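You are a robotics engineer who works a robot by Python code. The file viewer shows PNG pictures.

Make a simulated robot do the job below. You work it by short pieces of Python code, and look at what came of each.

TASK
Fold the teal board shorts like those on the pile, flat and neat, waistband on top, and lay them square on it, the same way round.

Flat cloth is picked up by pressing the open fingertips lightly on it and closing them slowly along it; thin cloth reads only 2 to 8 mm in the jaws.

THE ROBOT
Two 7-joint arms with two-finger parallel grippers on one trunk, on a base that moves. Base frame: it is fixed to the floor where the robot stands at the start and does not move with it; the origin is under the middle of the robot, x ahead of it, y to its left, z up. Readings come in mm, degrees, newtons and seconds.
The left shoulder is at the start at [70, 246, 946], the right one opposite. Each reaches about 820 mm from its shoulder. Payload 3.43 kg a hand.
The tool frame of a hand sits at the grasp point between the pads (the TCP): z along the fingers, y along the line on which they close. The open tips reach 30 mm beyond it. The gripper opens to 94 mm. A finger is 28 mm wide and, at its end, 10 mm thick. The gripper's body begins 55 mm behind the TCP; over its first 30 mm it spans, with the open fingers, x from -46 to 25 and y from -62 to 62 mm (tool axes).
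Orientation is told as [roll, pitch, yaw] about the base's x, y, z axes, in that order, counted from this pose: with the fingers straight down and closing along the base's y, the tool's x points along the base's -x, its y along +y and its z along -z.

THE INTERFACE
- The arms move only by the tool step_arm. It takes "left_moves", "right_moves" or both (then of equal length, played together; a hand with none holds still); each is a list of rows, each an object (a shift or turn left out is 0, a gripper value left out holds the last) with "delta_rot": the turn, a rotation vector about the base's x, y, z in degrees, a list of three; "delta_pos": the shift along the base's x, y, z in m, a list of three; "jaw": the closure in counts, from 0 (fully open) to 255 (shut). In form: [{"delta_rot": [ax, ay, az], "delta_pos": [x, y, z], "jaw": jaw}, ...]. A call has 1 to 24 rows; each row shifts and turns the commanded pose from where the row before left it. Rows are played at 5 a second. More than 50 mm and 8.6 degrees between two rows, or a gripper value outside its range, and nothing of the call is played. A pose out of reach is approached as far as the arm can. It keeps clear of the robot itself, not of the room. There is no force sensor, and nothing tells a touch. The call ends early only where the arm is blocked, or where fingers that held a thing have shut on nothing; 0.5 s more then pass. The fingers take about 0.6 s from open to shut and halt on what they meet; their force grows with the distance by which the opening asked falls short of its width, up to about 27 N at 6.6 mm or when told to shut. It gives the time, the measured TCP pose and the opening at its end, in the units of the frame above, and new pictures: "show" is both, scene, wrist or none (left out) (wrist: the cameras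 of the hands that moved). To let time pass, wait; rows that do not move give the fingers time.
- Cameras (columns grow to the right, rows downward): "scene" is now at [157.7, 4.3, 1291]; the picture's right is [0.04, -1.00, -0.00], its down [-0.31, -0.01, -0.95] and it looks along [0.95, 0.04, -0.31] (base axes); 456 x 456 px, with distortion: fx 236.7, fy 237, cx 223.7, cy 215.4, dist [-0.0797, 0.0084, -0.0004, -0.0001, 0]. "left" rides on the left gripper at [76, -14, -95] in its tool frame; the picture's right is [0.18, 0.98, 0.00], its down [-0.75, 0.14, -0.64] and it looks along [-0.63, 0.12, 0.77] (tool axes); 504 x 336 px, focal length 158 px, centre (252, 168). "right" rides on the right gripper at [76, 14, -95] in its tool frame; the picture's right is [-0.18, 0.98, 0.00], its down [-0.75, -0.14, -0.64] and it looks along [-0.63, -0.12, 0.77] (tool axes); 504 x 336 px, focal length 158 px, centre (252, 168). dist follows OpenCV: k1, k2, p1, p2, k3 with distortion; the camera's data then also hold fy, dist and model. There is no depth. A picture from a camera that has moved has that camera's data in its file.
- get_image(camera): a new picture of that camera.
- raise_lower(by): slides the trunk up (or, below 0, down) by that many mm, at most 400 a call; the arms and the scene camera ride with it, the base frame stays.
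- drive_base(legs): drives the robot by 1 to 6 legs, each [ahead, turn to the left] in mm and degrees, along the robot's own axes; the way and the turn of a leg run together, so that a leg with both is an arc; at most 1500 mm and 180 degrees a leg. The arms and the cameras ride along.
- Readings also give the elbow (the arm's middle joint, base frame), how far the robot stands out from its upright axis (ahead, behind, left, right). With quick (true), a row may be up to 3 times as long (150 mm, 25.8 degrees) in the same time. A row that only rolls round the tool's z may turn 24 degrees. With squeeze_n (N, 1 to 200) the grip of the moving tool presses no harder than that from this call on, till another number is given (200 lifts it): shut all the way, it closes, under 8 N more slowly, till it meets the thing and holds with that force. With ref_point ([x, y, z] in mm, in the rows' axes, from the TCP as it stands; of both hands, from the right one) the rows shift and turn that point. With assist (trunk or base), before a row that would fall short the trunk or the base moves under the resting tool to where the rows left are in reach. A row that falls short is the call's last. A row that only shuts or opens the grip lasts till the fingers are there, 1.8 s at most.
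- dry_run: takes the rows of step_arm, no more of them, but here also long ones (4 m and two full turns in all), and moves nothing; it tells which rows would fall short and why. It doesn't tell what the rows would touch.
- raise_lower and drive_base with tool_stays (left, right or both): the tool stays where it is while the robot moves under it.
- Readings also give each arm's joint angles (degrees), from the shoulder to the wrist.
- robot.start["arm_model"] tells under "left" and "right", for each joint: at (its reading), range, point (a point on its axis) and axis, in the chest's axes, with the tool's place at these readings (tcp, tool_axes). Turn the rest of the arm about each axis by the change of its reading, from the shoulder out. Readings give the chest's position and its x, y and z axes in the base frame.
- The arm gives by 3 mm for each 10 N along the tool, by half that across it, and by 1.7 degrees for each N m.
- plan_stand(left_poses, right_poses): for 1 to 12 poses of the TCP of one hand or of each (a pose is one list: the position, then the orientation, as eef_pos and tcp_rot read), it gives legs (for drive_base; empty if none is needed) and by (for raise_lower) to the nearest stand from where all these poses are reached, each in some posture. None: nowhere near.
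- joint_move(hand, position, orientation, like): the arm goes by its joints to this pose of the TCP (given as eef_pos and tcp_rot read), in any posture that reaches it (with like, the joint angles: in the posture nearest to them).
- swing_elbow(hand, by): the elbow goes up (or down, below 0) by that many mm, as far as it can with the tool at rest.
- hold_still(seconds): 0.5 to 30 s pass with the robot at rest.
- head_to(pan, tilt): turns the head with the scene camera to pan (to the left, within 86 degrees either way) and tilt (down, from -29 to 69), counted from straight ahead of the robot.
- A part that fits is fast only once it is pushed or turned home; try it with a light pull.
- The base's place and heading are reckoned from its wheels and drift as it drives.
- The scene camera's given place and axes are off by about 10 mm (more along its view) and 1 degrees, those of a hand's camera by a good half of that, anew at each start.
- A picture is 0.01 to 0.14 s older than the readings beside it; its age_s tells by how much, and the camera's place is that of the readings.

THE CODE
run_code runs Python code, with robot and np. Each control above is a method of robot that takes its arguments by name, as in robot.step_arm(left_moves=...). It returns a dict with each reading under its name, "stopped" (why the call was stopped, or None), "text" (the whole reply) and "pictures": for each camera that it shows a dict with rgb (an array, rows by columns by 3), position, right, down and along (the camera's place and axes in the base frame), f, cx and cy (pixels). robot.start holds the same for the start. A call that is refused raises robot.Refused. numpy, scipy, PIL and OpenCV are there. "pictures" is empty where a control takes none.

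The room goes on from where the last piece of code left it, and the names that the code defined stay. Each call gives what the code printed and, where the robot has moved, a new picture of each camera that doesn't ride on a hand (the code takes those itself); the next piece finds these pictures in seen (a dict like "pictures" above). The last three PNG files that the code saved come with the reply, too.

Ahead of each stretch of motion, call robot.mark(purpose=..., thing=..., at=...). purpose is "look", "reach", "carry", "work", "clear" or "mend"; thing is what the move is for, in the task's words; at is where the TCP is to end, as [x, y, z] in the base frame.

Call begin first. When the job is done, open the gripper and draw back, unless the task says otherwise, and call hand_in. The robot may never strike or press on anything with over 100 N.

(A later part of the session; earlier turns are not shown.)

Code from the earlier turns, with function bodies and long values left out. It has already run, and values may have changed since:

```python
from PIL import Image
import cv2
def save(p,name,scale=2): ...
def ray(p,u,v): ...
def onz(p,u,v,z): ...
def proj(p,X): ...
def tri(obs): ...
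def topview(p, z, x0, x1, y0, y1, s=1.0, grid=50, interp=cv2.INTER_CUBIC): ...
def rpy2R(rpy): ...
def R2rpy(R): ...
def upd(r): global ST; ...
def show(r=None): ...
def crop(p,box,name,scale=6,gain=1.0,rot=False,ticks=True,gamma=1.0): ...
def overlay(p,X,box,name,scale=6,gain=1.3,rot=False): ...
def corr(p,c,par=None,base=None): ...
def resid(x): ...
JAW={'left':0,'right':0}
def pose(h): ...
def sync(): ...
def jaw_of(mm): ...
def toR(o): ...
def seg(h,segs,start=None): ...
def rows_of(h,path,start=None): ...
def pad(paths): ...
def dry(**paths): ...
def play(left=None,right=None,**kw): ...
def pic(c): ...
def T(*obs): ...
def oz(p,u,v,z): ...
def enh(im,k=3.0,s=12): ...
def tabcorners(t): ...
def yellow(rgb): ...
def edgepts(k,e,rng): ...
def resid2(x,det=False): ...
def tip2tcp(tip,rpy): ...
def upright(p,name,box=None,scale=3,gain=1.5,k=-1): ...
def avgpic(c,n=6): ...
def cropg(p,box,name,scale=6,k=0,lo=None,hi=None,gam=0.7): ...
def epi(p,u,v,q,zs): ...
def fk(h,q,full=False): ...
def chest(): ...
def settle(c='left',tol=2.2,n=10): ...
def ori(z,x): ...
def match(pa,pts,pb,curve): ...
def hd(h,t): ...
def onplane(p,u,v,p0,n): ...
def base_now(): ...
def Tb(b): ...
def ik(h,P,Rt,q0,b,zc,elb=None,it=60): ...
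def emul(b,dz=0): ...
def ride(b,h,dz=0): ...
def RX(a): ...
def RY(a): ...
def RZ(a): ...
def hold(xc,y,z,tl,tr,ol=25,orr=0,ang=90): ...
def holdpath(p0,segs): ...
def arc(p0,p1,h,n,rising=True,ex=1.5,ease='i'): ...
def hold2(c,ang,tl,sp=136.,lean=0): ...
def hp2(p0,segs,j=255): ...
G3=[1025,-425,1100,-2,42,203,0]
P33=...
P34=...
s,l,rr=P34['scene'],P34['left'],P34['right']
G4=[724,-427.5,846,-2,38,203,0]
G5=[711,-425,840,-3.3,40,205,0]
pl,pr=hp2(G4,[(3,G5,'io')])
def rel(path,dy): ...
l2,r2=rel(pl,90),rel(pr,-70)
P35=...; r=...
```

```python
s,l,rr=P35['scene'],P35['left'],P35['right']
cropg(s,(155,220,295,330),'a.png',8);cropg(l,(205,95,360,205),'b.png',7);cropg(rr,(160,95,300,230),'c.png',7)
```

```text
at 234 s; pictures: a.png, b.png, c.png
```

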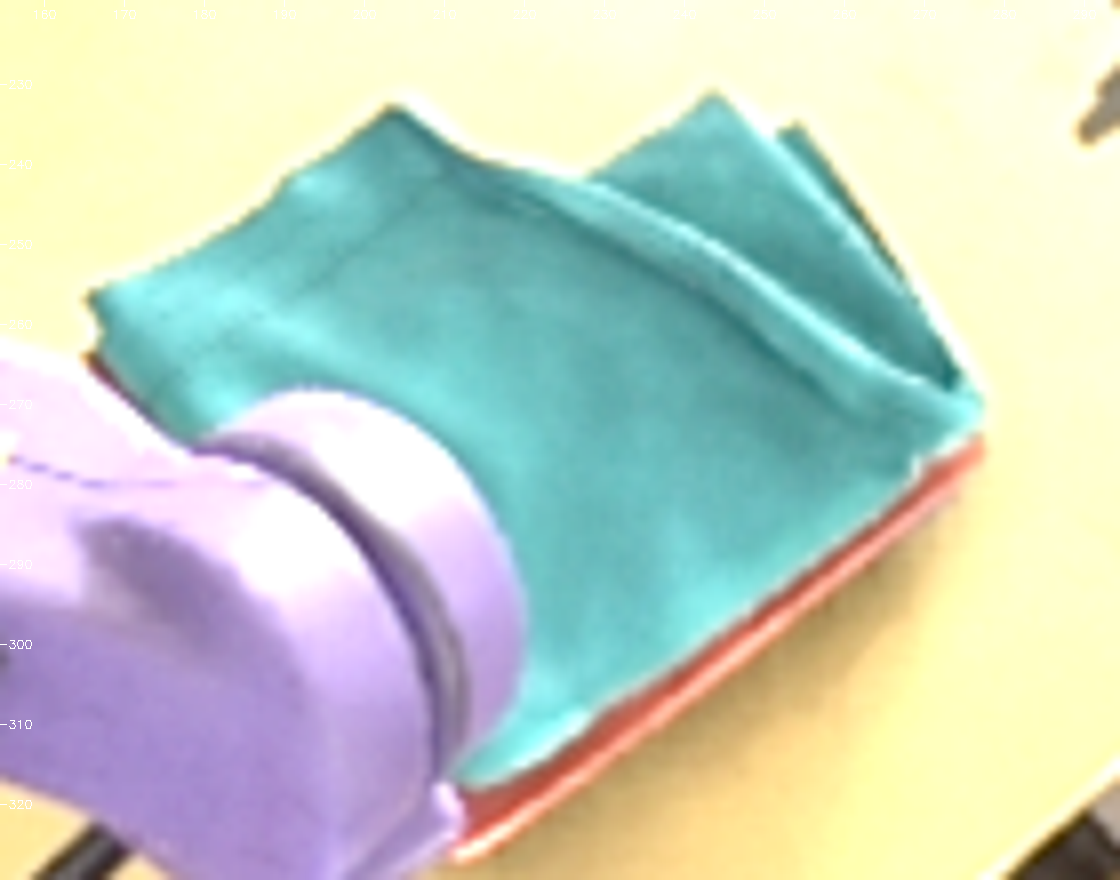

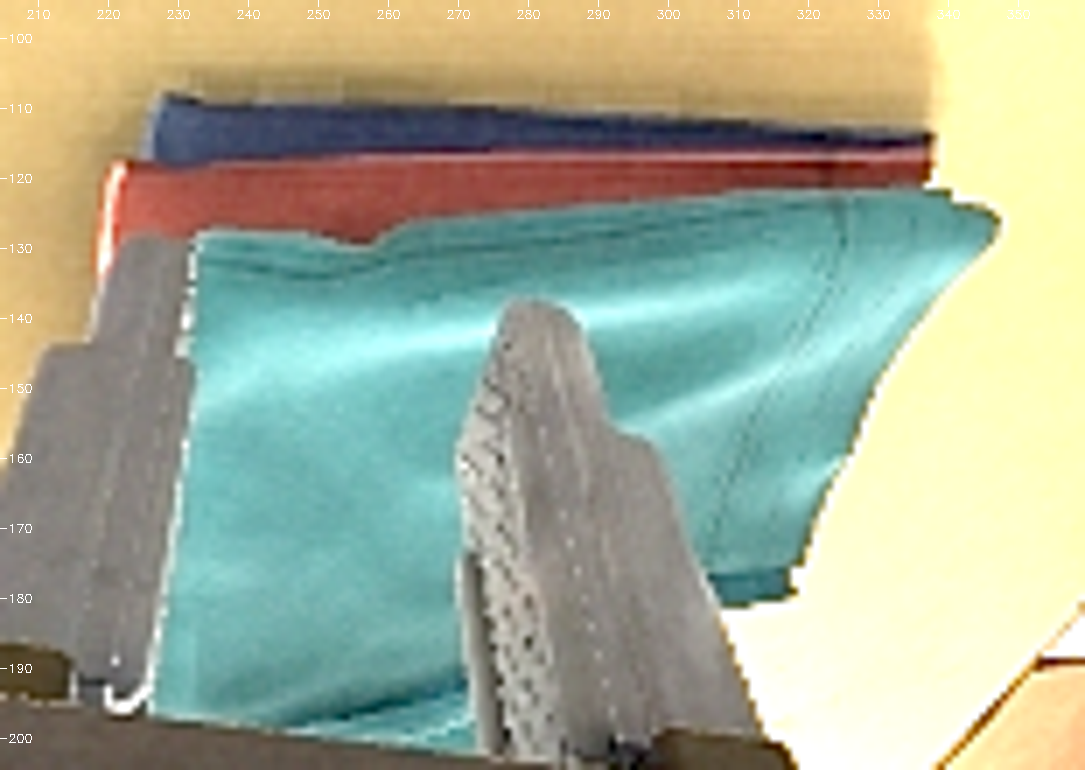

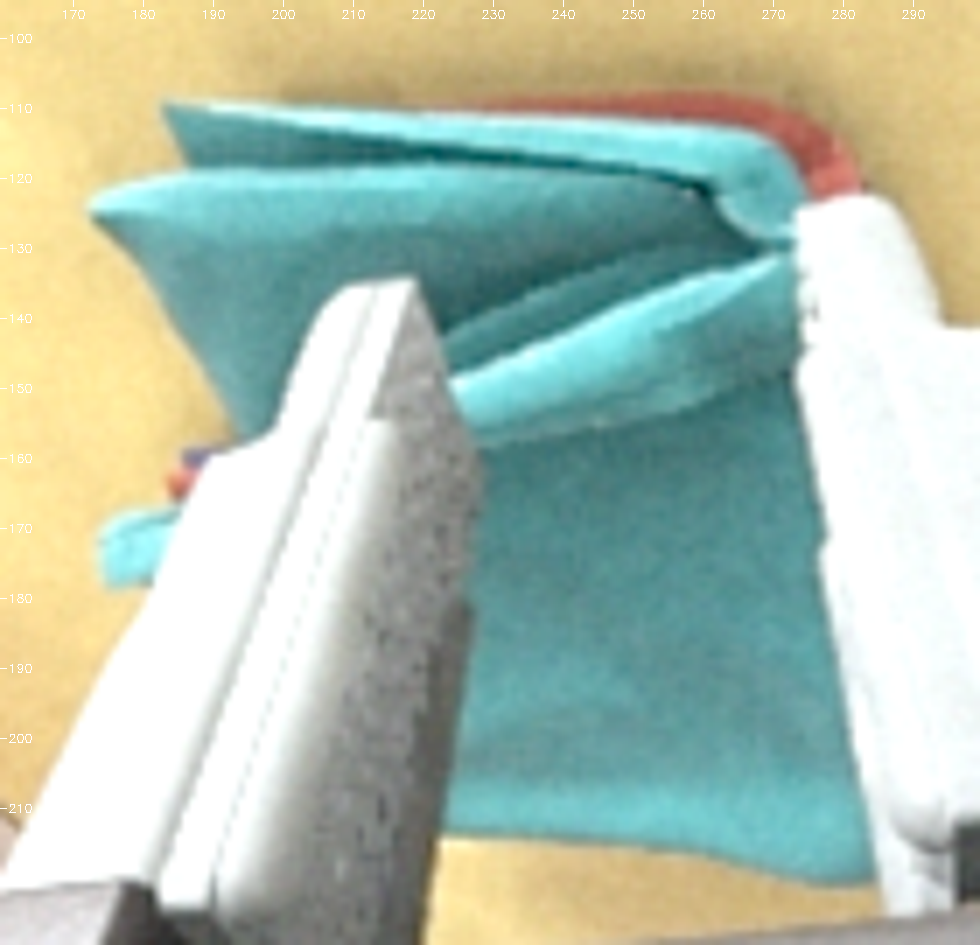

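```python
print('band right top',T((s,203.5,232),(rr,174,178),(l,318,180)))
print('band left top',T((s,165,256.5),(l,347,126)))
print('hem up',T((s,244,231),(rr,172,124.5)),'hem low',T((s,254.5,235),(rr,182.5,109.5)))
print('red W1',T((s,165,264),(l,337.5,117)),'red F1',T((s,211,327),(l,221,117.5)),'red W2',oz(rr,183.5,163.5,818),'red F2',T((s,277.5,276),(rr,282,120)))
print('navy N1',oz(l,227.5,108,805))
print('teal F1',T((s,212,317),(rr,279,221)),'teal F2',T((s,277,270),(rr,273,120)))
print('ridge crest');match(rr,[(228,158),(240,156),(252,154),(264,151.5)],s,[(225,245),(235,250),(243,255),(252,263),(261,272)])
print('outer');match(rr,[(228,148),(240,142),(252,137),(264,133)],s,[(228,242),(237,245),(245,250),(255,258),(265,266),(274,270)])
```

```text
band right top (array([ 956.3, -447.4,  860.7]), [4.7, 2.1, 3.5])
band left top (array([ 948.3, -281.8,  856. ]), [0.7, 0.7])
hem up (array([ 885.6, -576.5,  843.5]), [3.3, 3.3]) hem low (array([ 850.7, -598.9,  837.3]), [2.8, 2.8])
red W1 (array([ 936.3, -272.1,  832.5]), [1.9, 1.9]) red F1 (array([ 678.7, -281.1,  829. ]), [2.1, 2.1]) red W2 [ 950.5 -462.   818. ] red F2 (array([ 678.4, -551.5,  826.6]), [0.5, 0.5])
navy N1 [ 695.6 -274.3  805. ]
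teal F1 (array([ 702.4, -295.7,  853.3]), [10.6, 10.6]) teal F2 (array([ 691.1, -558.8,  840.1]), [1.0, 1.0])
ridge crest
(228, 158) [245.3 257. ] (array([ 787.6, -499.1,  855.7]), [0.2, 0.2])
(240, 156) [251.  262.1] (array([ 761. , -501.9,  855. ]), [0.1, 0.1])
(252, 154) [256.5 267.5] (array([ 736.1, -504. ,  853.3]), [0.2, 0.2])
(264, 151.5) [261. 272.] (array([ 714.4, -505.9,  850.4]), [1.1, 1.1])
outer
(228, 148) [251.5 255.2] (array([ 780.6, -521.1,  854.5]), [0.3, 0.3])
(240, 142) [257.8 260.2] (array([ 755.5, -528.4,  848.2]), [0.1, 0.1])
(252, 137) [263.7 264.9] (array([ 731.6, -534.1,  844.1]), [0.2, 0.2])
(264, 133) [270.6 268.5] (array([ 706.8, -541.5,  848. ]), [0.1, 0.1])
at 234 s; pictures: none, as the robot has not moved
```

```python
n=np.array([0.41,-0.91,0]);S0=np.array([877,-441,0.])
pl=seg('left',[(9,[878,-301,905],[0,0,-87],0,'i'),(3,[878,-301,877],None,None,'o')])
pr=seg('right',[(9,S0+[0,0,912],[0,0,114],0,'i'),(3,S0+[0,0,877],None,None,'o')])
r=dry(left=pl,right=pr)
if 'every row' in r['text']:
    robot.mark(purpose='work',thing='teal board shorts, smoothing the edge',at=[877,-441,877])
    play(left=pl,right=pr)
    P36={c:pic(c) for c in('left','right')}
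    save(P36['left'],'a.png');save(P36['right'],'b.png')
```

```text
left 12 max step 33.3 2.3
right 12 max step 39.5 4.4
every row is in reach
left cmd [ 878. -301.  877.] err [ 2.2 -0.6  0. ] rpy [-0.4, -0.3, -86.7] open 94.0 q [76.6, 24.3, 79.3, 80.2, -74.6, -85.3, 28.1] elbow [854.0, 17.0, 1169.0]
right cmd [ 877. -441.  877.] err [ 2.3 -0.4 -0.8] rpy [0.2, 0.2, 114.0] open 94.0 q [72.5, 4.4, 87.9, 46.7, -74.1, -90.4, -75.0] elbow [558.0, -480.0, 1150.0]
at 237 s; pictures: scene, a.png, b.png
```

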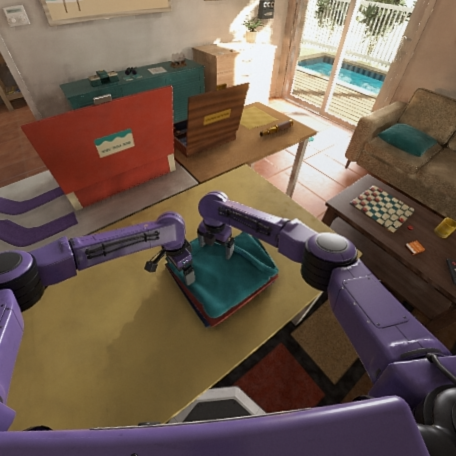

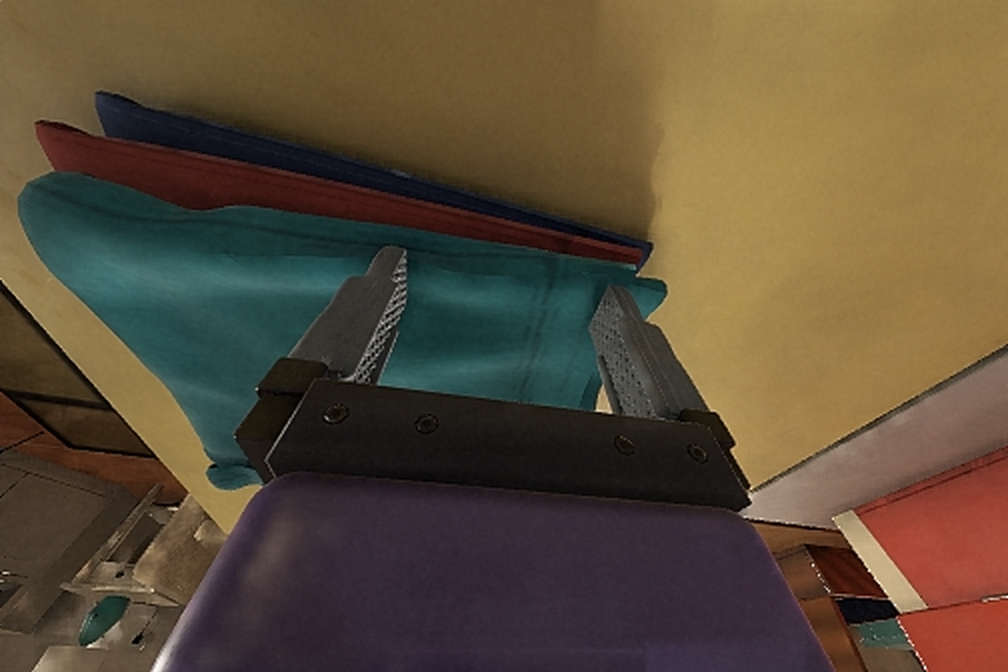

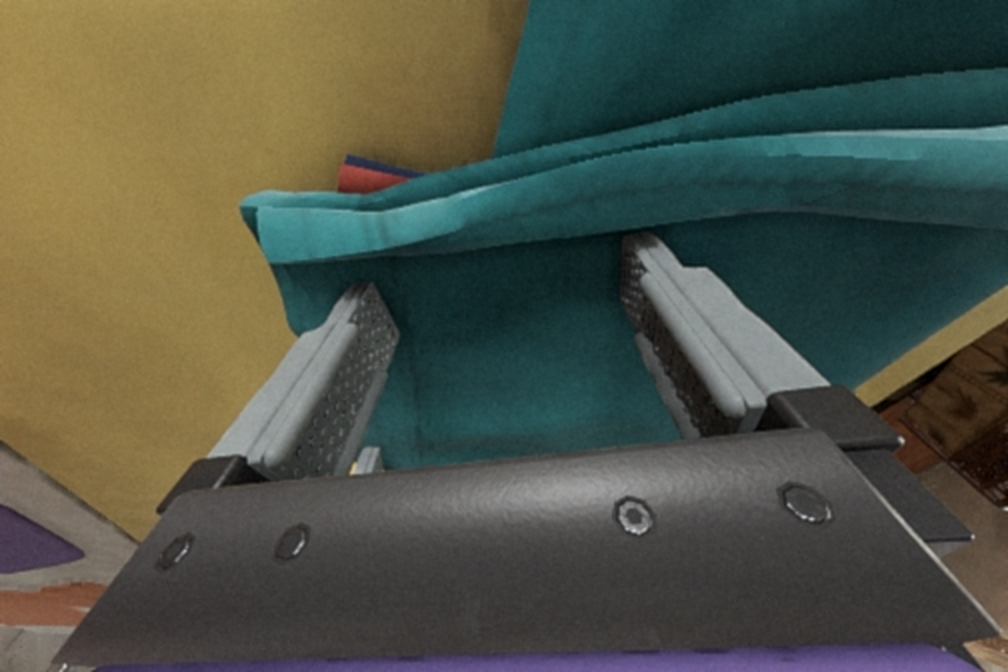

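```python
r=play(left=seg('left',[(2,[878,-301,868],None,None)]),right=seg('right',[(2,S0+[0,0,872],None,None)]))
```

```text
left cmd [ 878. -301.  868.] err [ 3.3 -2.2  4.3] rpy [0.7, -0.4, -87.0] open 94.0 q [76.4, 23.8, 78.7, 79.7, -76.0, -84.4, 28.1] elbow [853.0, 14.0, 1167.9]
right cmd [ 877. -441.  872.] err [ 1.7 -0.2  0.1] rpy [0.2, 0.2, 114.0] open 94.0 q [72.1, 4.0, 87.6, 45.9, -74.3, -89.8, -75.5] elbow [559.0, -479.0, 1148.0]
at 238 s; pictures: scene
```

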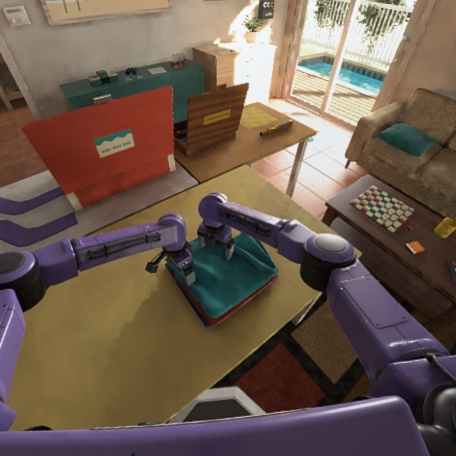

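```python
pl=seg('left',[(1,[879,-301.5,870],None,None)])
pr=seg('right',[(1,S0+n*4+[0,0,874.5],None,None),(8,S0+n*48+[0,0,873.5],None,None)])
r=play(left=pl,right=pr)
P37={c:pic(c) for c in('scene','right')}
save(P37['right'],'b.png');cropg(P37['scene'],(155,210,295,330),'a.png',7)
```

```text
left cmd [ 879.  -301.5  870. ] err [ 3.  -0.8  0.3] rpy [0.0, -0.4, -86.7] open 94.0 q [76.2, 23.8, 78.9, 79.2, -75.5, -84.2, 27.5] elbow [852.0, 14.0, 1166.0]
right cmd [ 896.7 -484.7  873.5] err [ 1.9 -0.  -0.4] rpy [0.2, 0.2, 114.0] open 94.0 q [72.6, -6.0, 89.4, 20.7, -71.7, -88.6, -91.8] elbow [581.0, -433.0, 1152.0]
at 241 s; pictures: scene, b.png, a.png
```

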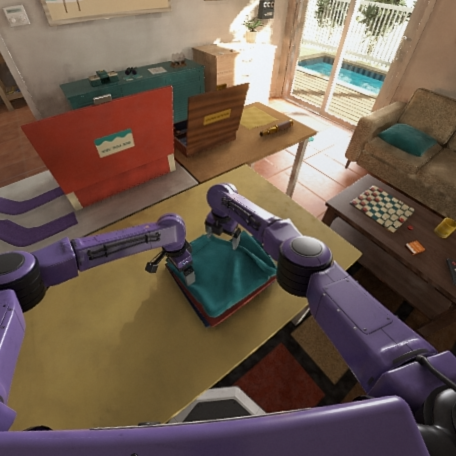

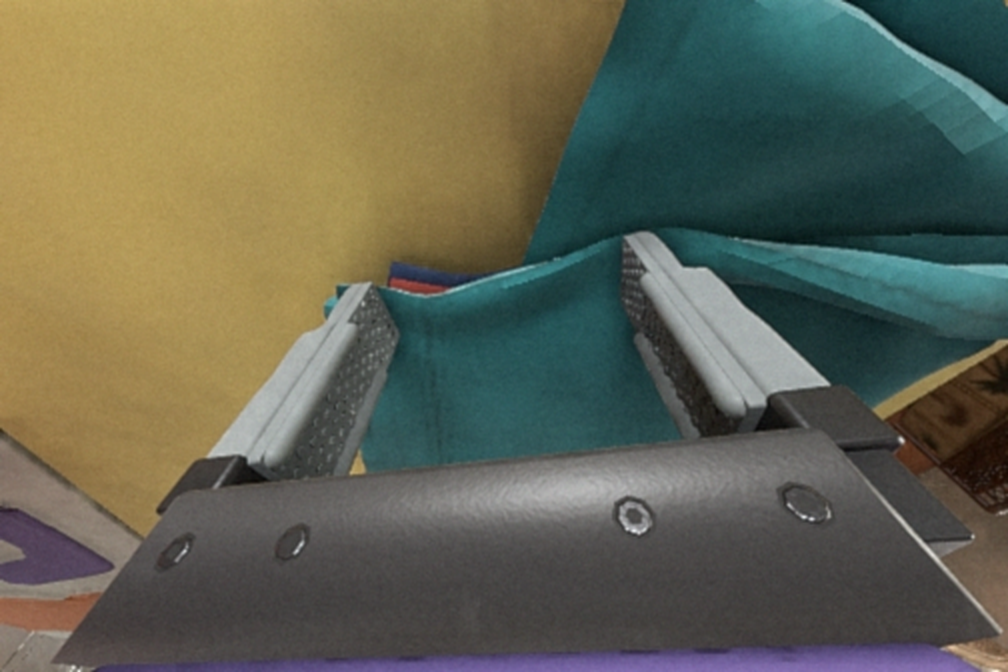

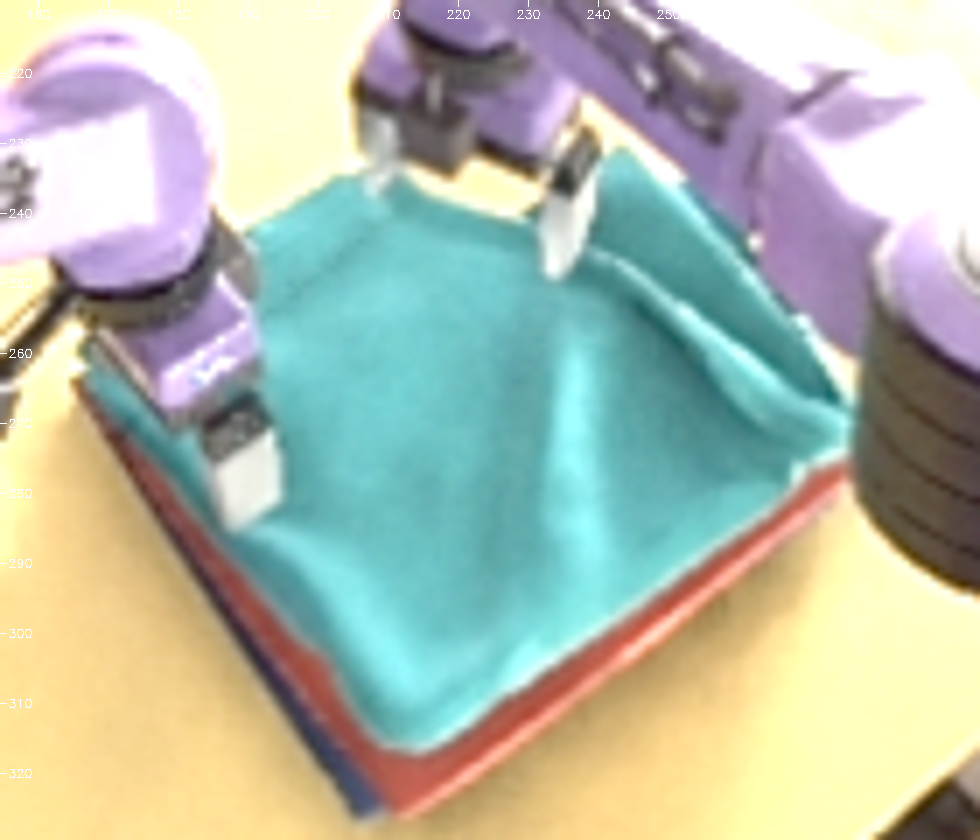

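```python
S1=np.array([762,-476,0.])
pr=seg('right',[(2,S0+n*48+[0,0,869],None,None),(3,S0+n*44+[0,0,905],None,None,'i'),(6,S1+[0,0,915],[0,0,98],jaw_of(46),'o')])
r=play(right=pr)
P38={c:pic(c) for c in('scene','right')}
save(P38['right'],'b.png');cropg(P38['scene'],(155,210,295,330),'a.png',7)
Image.fromarray(topview(P38['right'],850,680,980,-620,-400,3.4,20)).save('c.png')
```

```text
right cmd [ 762. -476.  915.] err [ 2.4 -0.2 -0.8] rpy [0.1, 0.0, 98.2] open 46.2 q [75.5, 34.1, 86.5, 89.3, -73.9, -93.8, -45.0] elbow [457.0, -588.0, 1173.0]
at 244 s; pictures: scene, b.png, a.png, c.png
```

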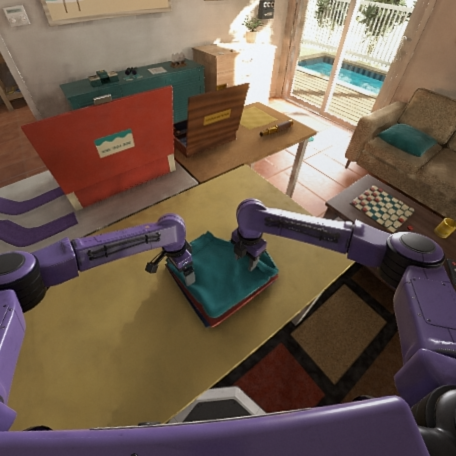

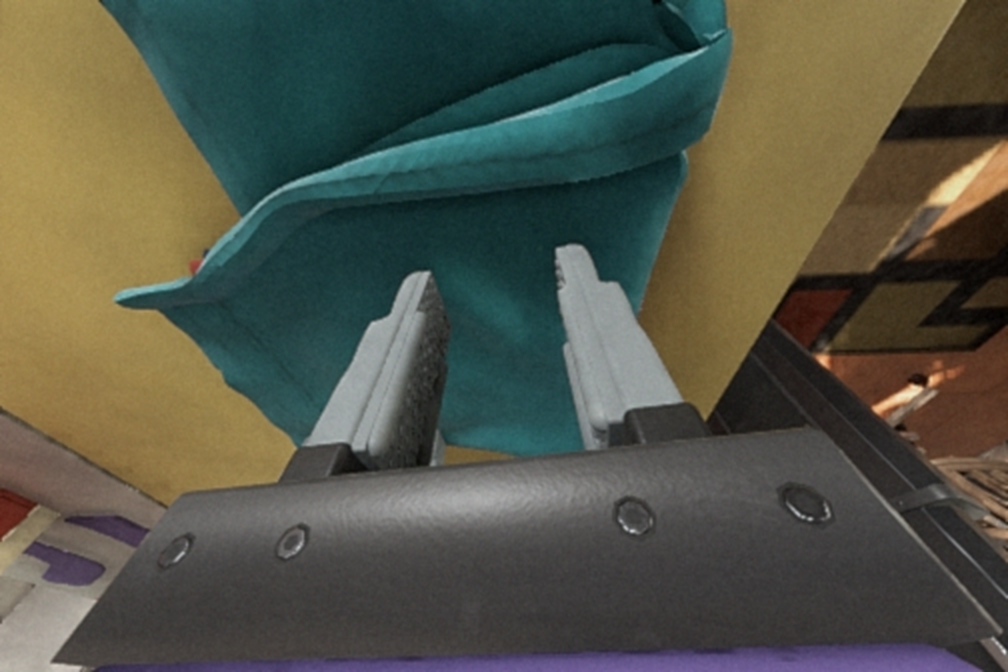

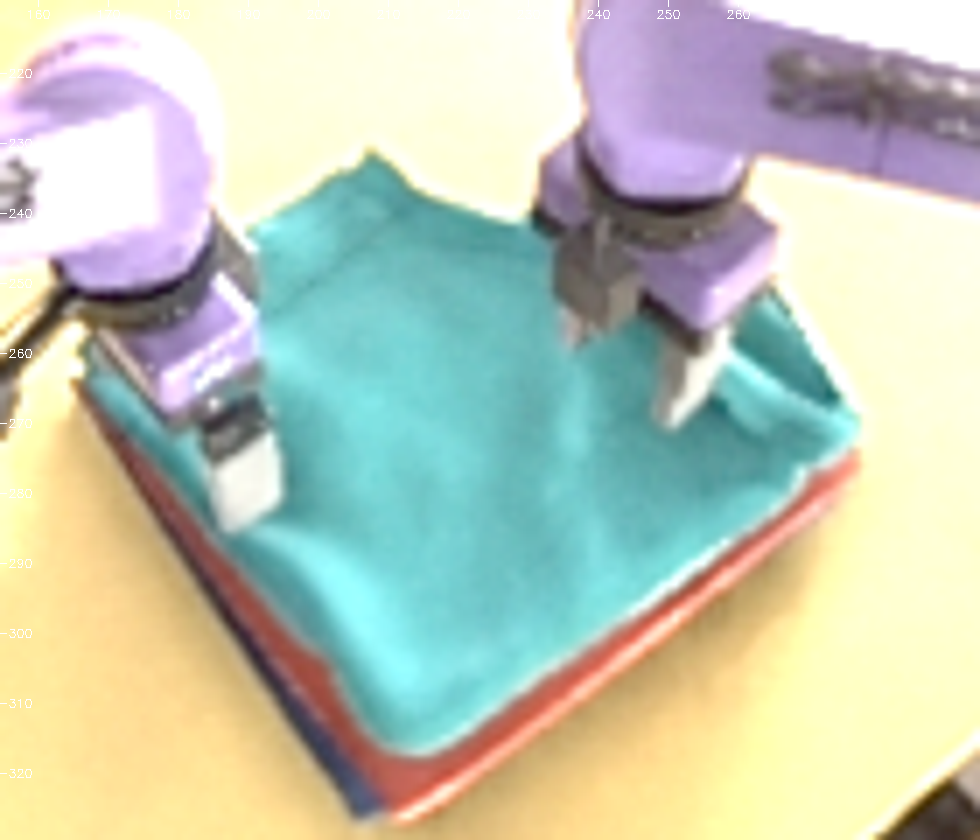

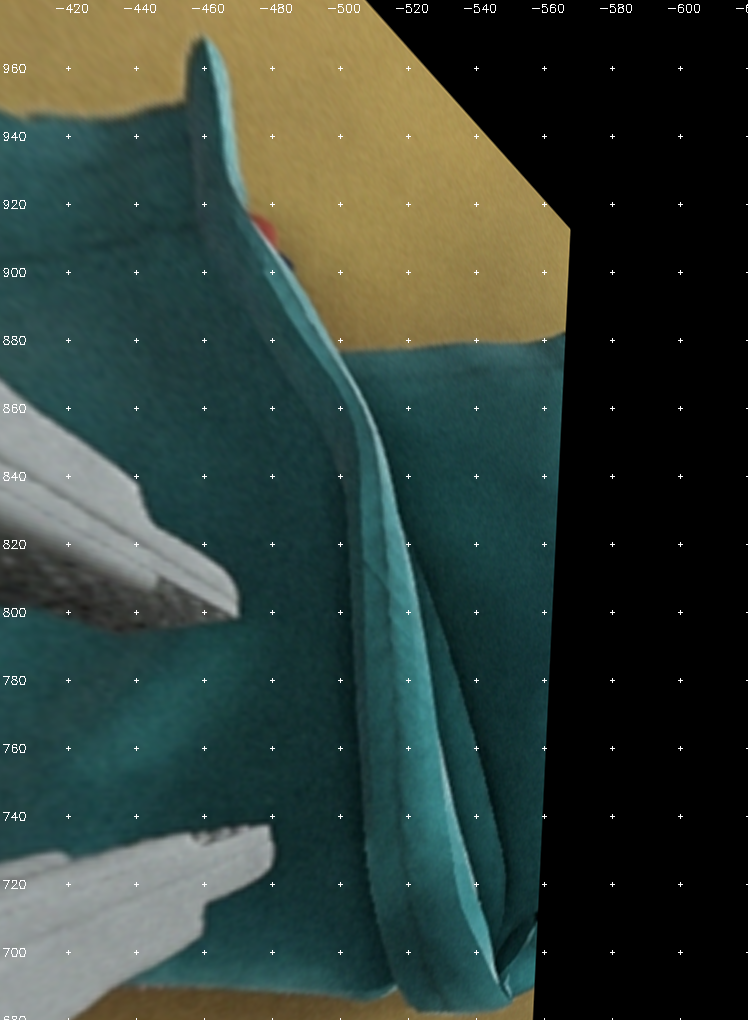

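```python
print('band right top',T((P38['scene'],207,231),(P38['right'],58,149)))
pr=seg('right',[(4,[742,-484,874],[0,0,92],jaw_of(62),'o'),(10,[743,-545,873.5],None,None)])
r=play(right=pr,left=seg('left',[(1,[879,-301.5,869],None,None)]))
P39={c:pic(c) for c in('scene','right')}
save(P39['right'],'b.png');cropg(P39['scene'],(155,210,295,330),'a.png',7)
```

```text
band right top (array([ 961.2, -461.2,  850.9]), [2.6, 2.6])
left cmd [ 879.  -301.5  869. ] err [ 2.7 -0.5  1.4] rpy [-0.1, -0.6, -86.7] open 94.0 q [76.0, 23.8, 78.8, 79.1, -75.6, -84.0, 27.4] elbow [852.0, 14.0, 1167.0]
right cmd [ 743.  -545.   873.5] err [3.4 1.3 0.6] rpy [0.0, -0.4, 91.6] open 61.8 q [70.9, 39.1, 87.4, 83.0, -77.2, -87.7, -51.6] elbow [430.0, -597.0, 1159.0]
at 248 s; pictures: scene, b.png, a.png
```

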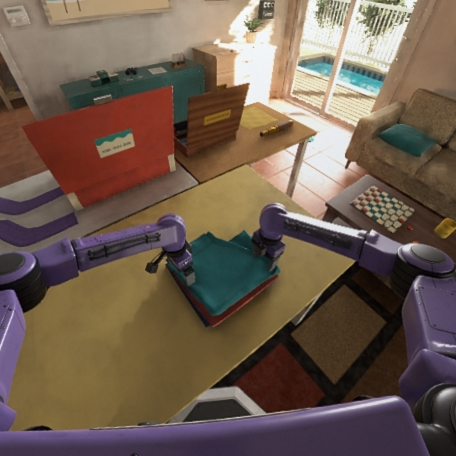

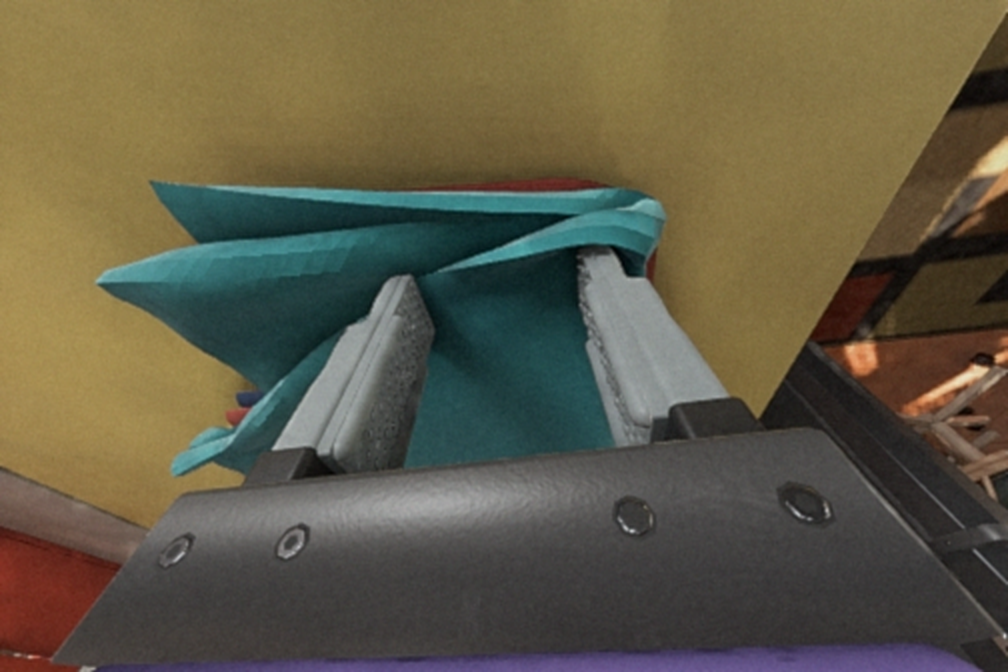

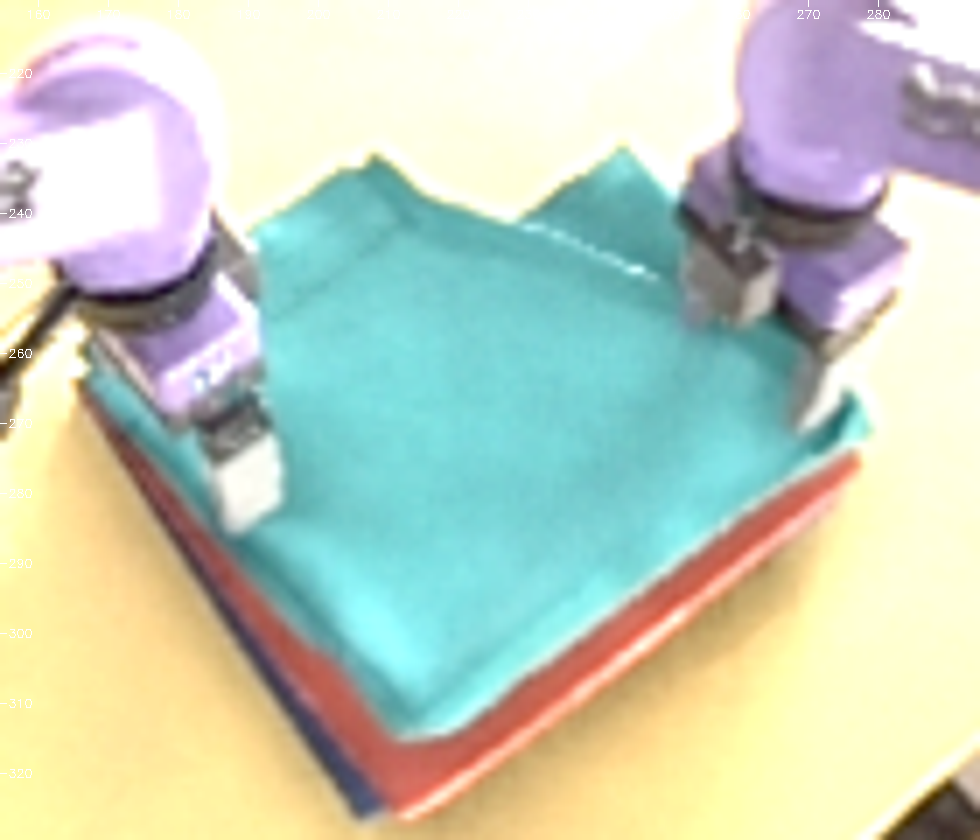

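```python
robot.mark(purpose='clear',thing='teal board shorts',at=[720,-600,1010])
pr=seg('right',[(3,[743,-541,905],None,None,'i'),(7,[760,-610,1020],[0,-8,90],0,'o')])
pl=seg('left',[(3,[879,-301.5,903],None,None,'i'),(7,[850,-170,1040],[0,-10,-90],0,'o')])
r=dry(left=pl,right=pr)
if 'every row' in r['text']:
    play(left=pl,right=pr)
    P40={c:pic(c) for c in('scene','left','right')}
    s,l,rr=P40['scene'],P40['left'],P40['right']
    cropg(s,(155,220,295,335),'a.png',8);save(l,'b.png');save(rr,'c.png')
```

```text
left 10 max step 35.1 1.9
right 10 max step 24.7 1.5
every row is in reach
left cmd [ 850. -170. 1040.] err [ 2.2  0.  -0.7] rpy [0.0, -10.1, -90.0] open 94.0 q [90.6, 61.9, 86.2, 123.7, -64.8, -92.1, 31.0] elbow [843.0, 198.0, 1239.0]
right cmd [ 760. -610. 1020.] err [ 2.6 -0.1 -0.4] rpy [0.2, -7.8, 90.1] open 94.0 q [84.5, 41.8, 92.6, 74.0, -52.0, -106.6, -56.0] elbow [429.0, -610.0, 1218.0]
at 250 s; pictures: scene, a.png, b.png, c.png
```

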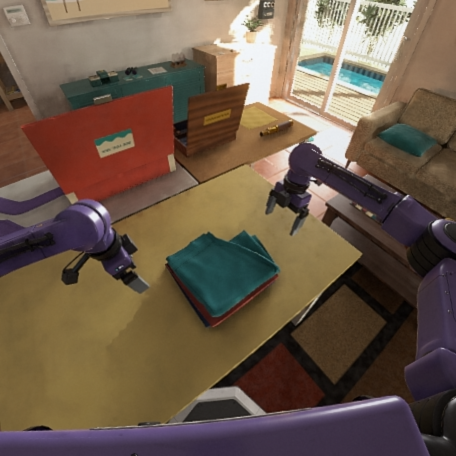

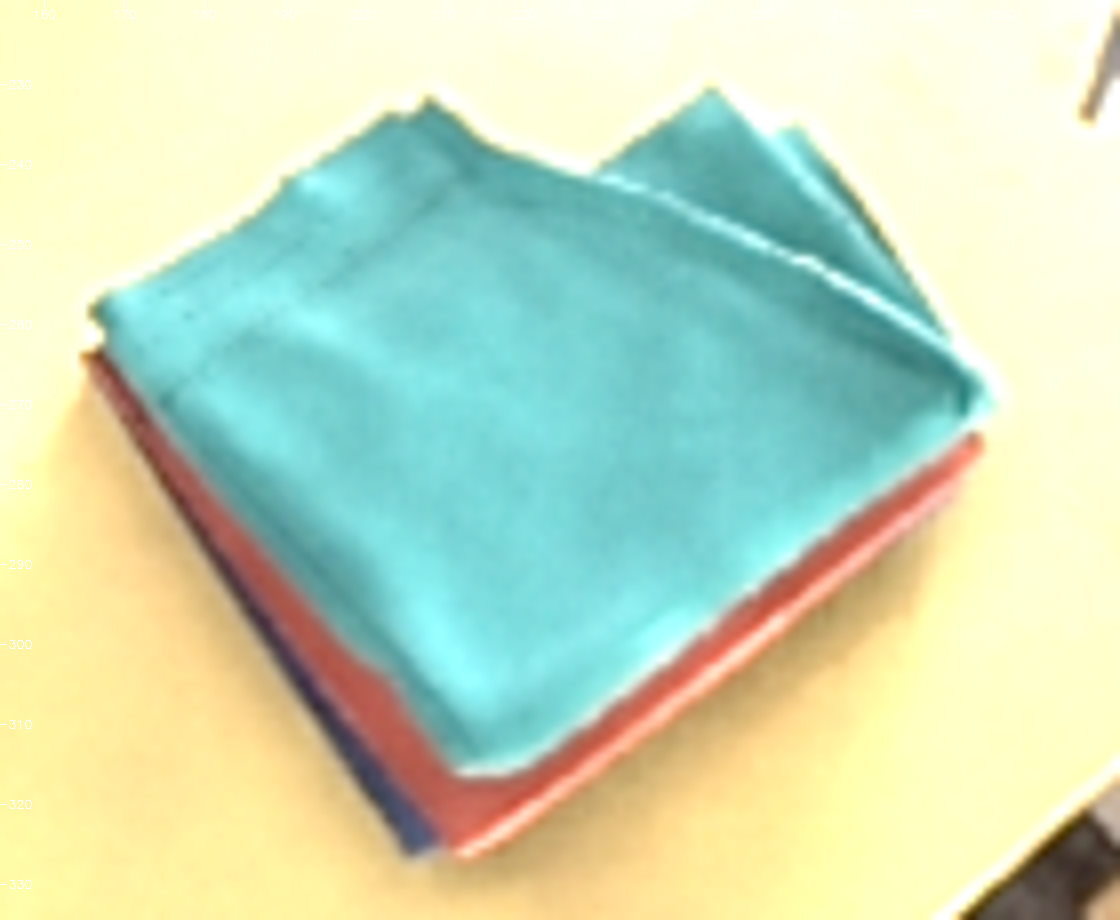

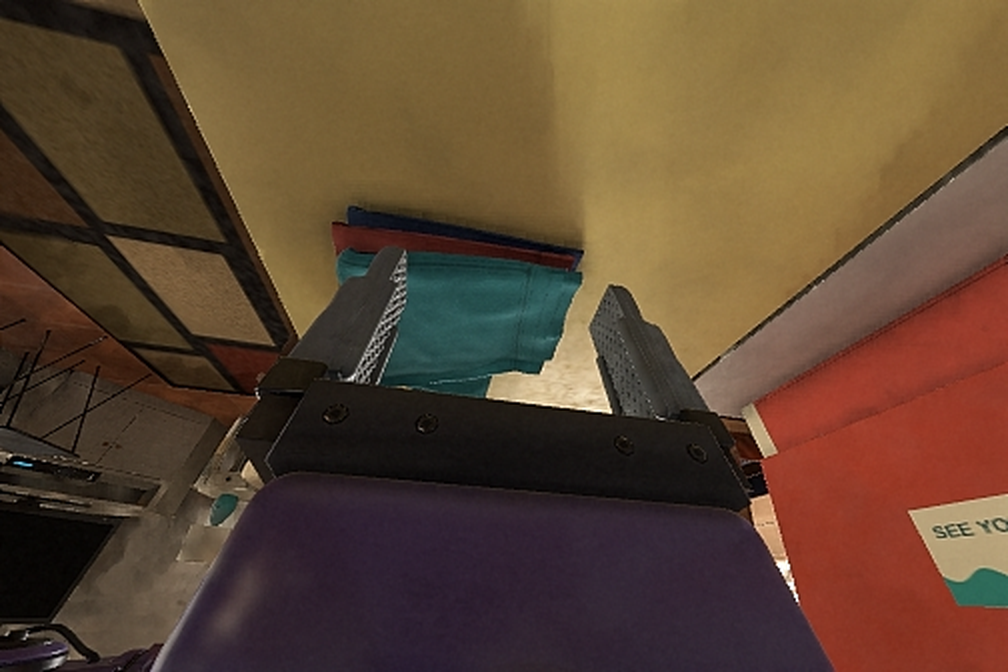

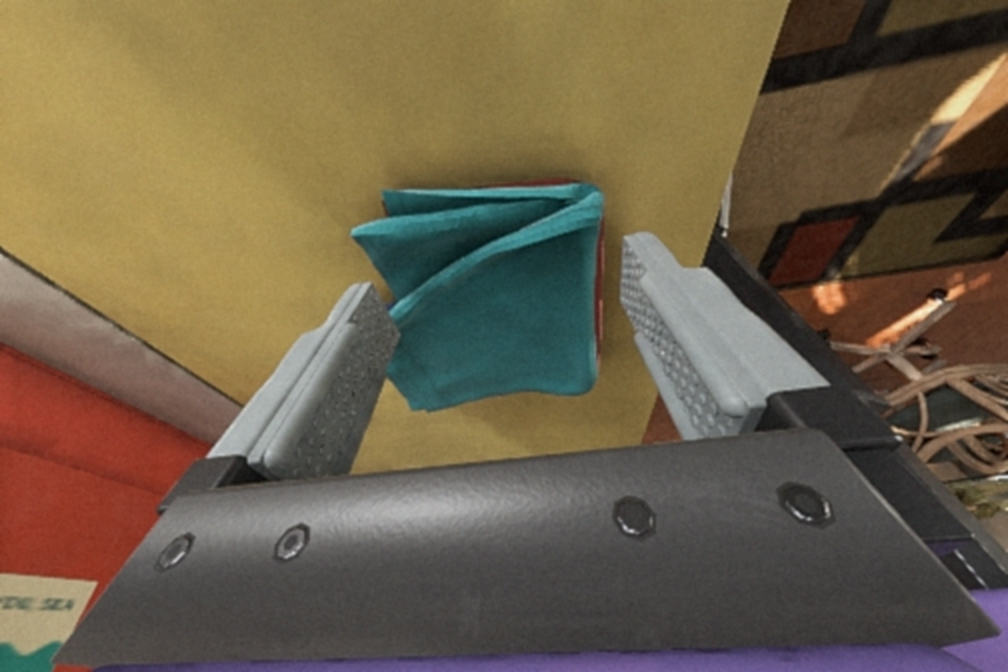

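```python
print('teal band right',T((s,208,231.5),(l,270.5,186.5)))
print('teal band left',T((s,165.5,258),(l,290,137),(rr,213,205)))
print('teal F1',T((s,212,316),(l,169,128),(rr,295,195)),'teal F2',T((s,279,269),(rr,300,97)))
print('hem up',T((s,243.5,230.5),(rr,175,117)),'hem low',T((s,254.5,235.5),(rr,191,95.5)))
print('red W1',T((s,165,264),(l,286,128)),'red F1',T((s,212,326.5),(l,166,111.5)),'navy',T((s,206,326.5),(l,174.5,103.5)))
print('crest');match(rr,[(205,148),(225,135),(250,122),(275,112)],s,[(214,237),(228,241.5),(243,247),(258,254),(272,262),(279,269)])
a=topview(s,842,620,1040,-660,-220,2.2,20);b=topview(P33['scene'],825,620,1040,-660,-220,2.2,0).astype(int)
m=((b[...,0]>1.6*b[...,1])&(b[...,0]>60)).astype(np.uint8);cs,_=cv2.findContours(m,cv2.RETR_EXTERNAL,cv2.CHAIN_APPROX_NONE)
cv2.drawContours(a,[max(cs,key=len)],-1,(255,255,0),1);Image.fromarray(a).save('a.png')
cropg(rr,(165,80,315,215),'b.png',7);cropg(l,(155,95,305,205),'c.png',7)
```

```text
teal band right (array([ 955. , -459.6,  857. ]), [3.7, 3.7])
teal band left (array([ 946.4, -280.3,  842.4]), [4.2, 5.7, 9.8])
teal F1 (array([ 693.9, -300.3,  853.2]), [3.9, 3.8, 1.9]) teal F2 (array([ 688.2, -565.7,  843.2]), [1.8, 1.8])
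hem up (array([ 888.1, -574.7,  843.3]), [2.7, 2.7]) hem low (array([ 851.1, -598.4,  832.4]), [2.5, 2.5])
red W1 (array([ 940.8, -271.2,  827.4]), [0.1, 0.1]) red F1 (array([ 679.4, -286.1,  821.4]), [2.3, 2.3]) navy (array([ 693.8, -273.8,  805.5]), [2.0, 2.0])
crest
(205, 148) [230.6 242.5] (array([ 869.7, -501.1,  843.6]), [0.5, 0.5])
(225, 135) [245.1 248. ] (array([ 819.4, -525.8,  847.9]), [0.4, 0.4])
(250, 122) [258.4 254.2] (array([ 770.4, -544.2,  851.3]), [0.4, 0.4])
(275, 112) [269.5 260.6] (array([ 727.9, -555.7,  854.8]), [0.3, 0.3])
at 250 s; pictures: a.png, b.png, c.png
```

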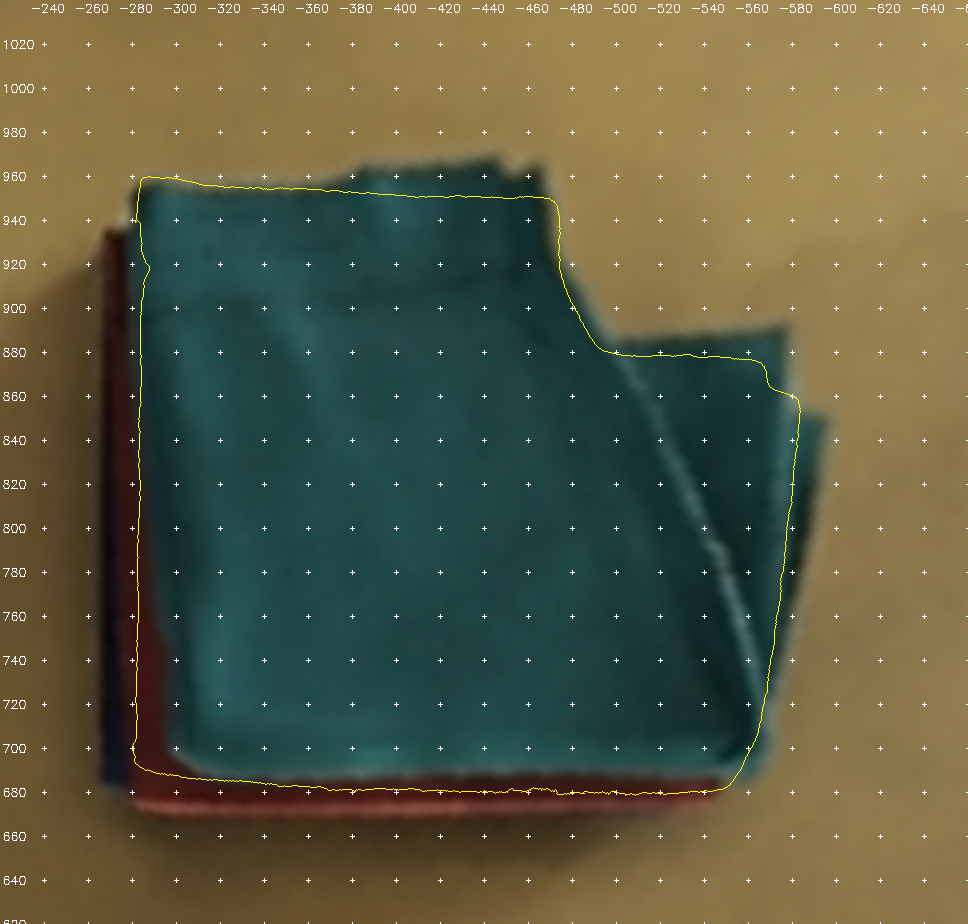

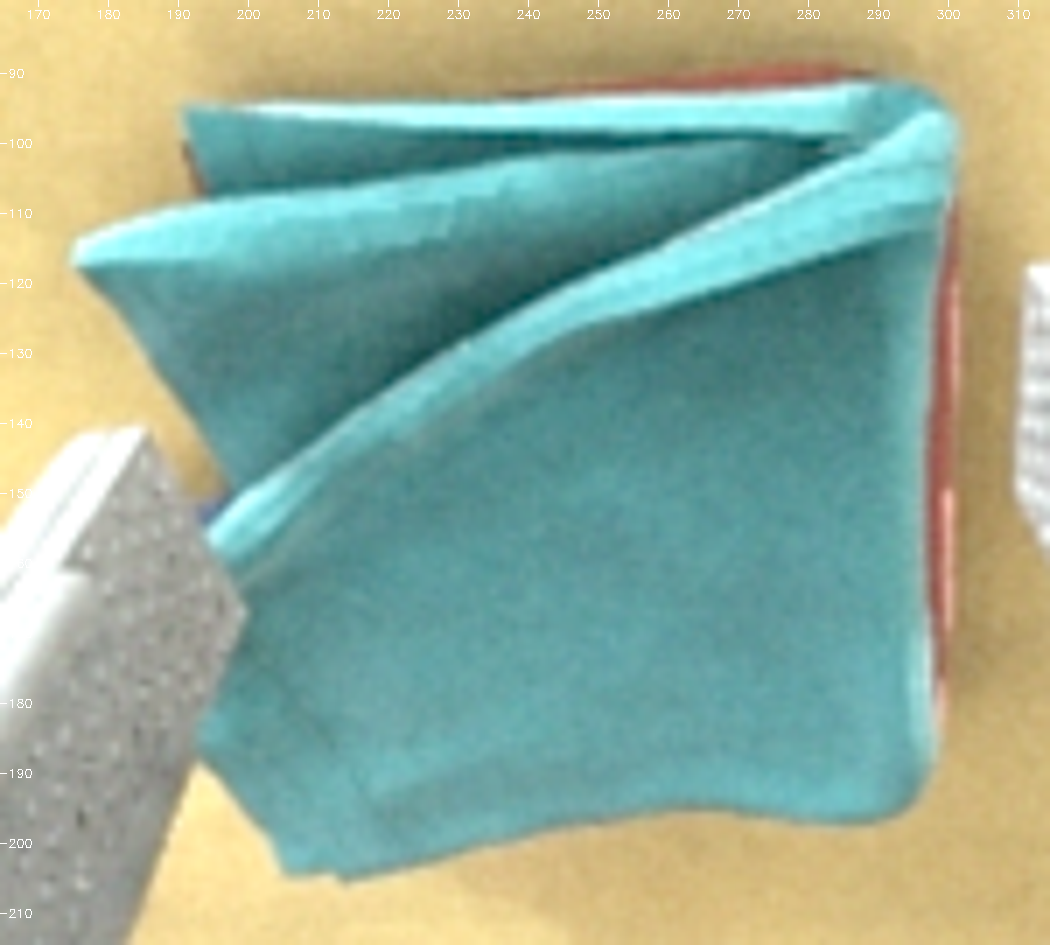

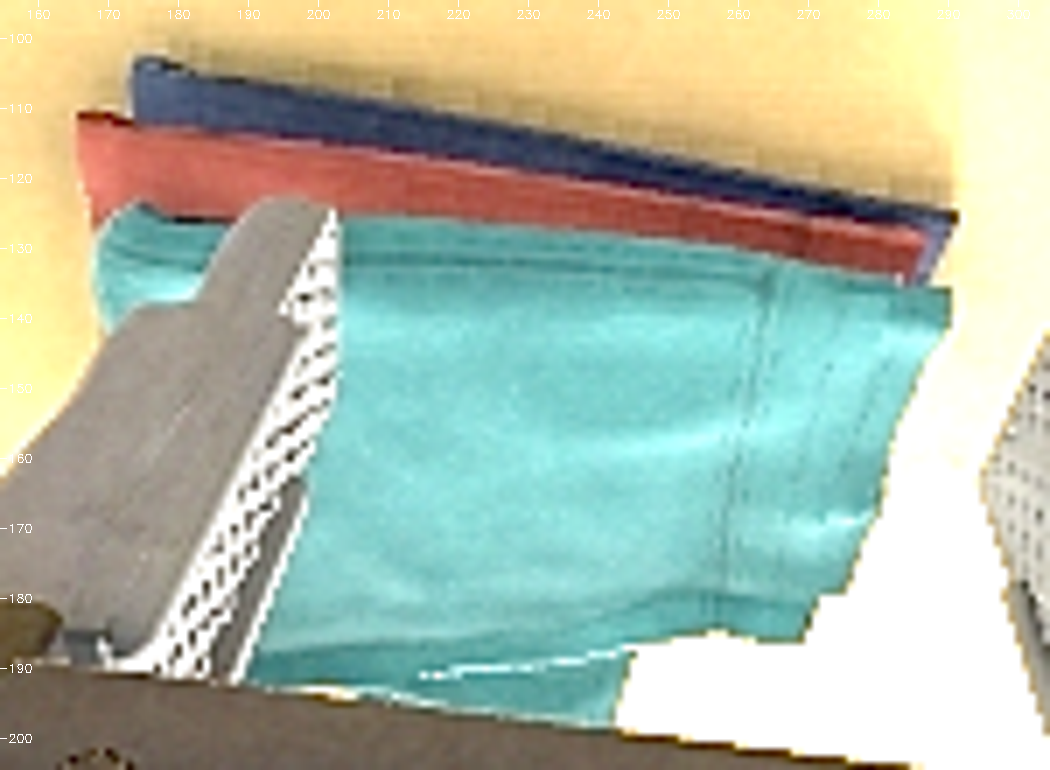

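Request:
hand_in()

```text
Handed in.
```

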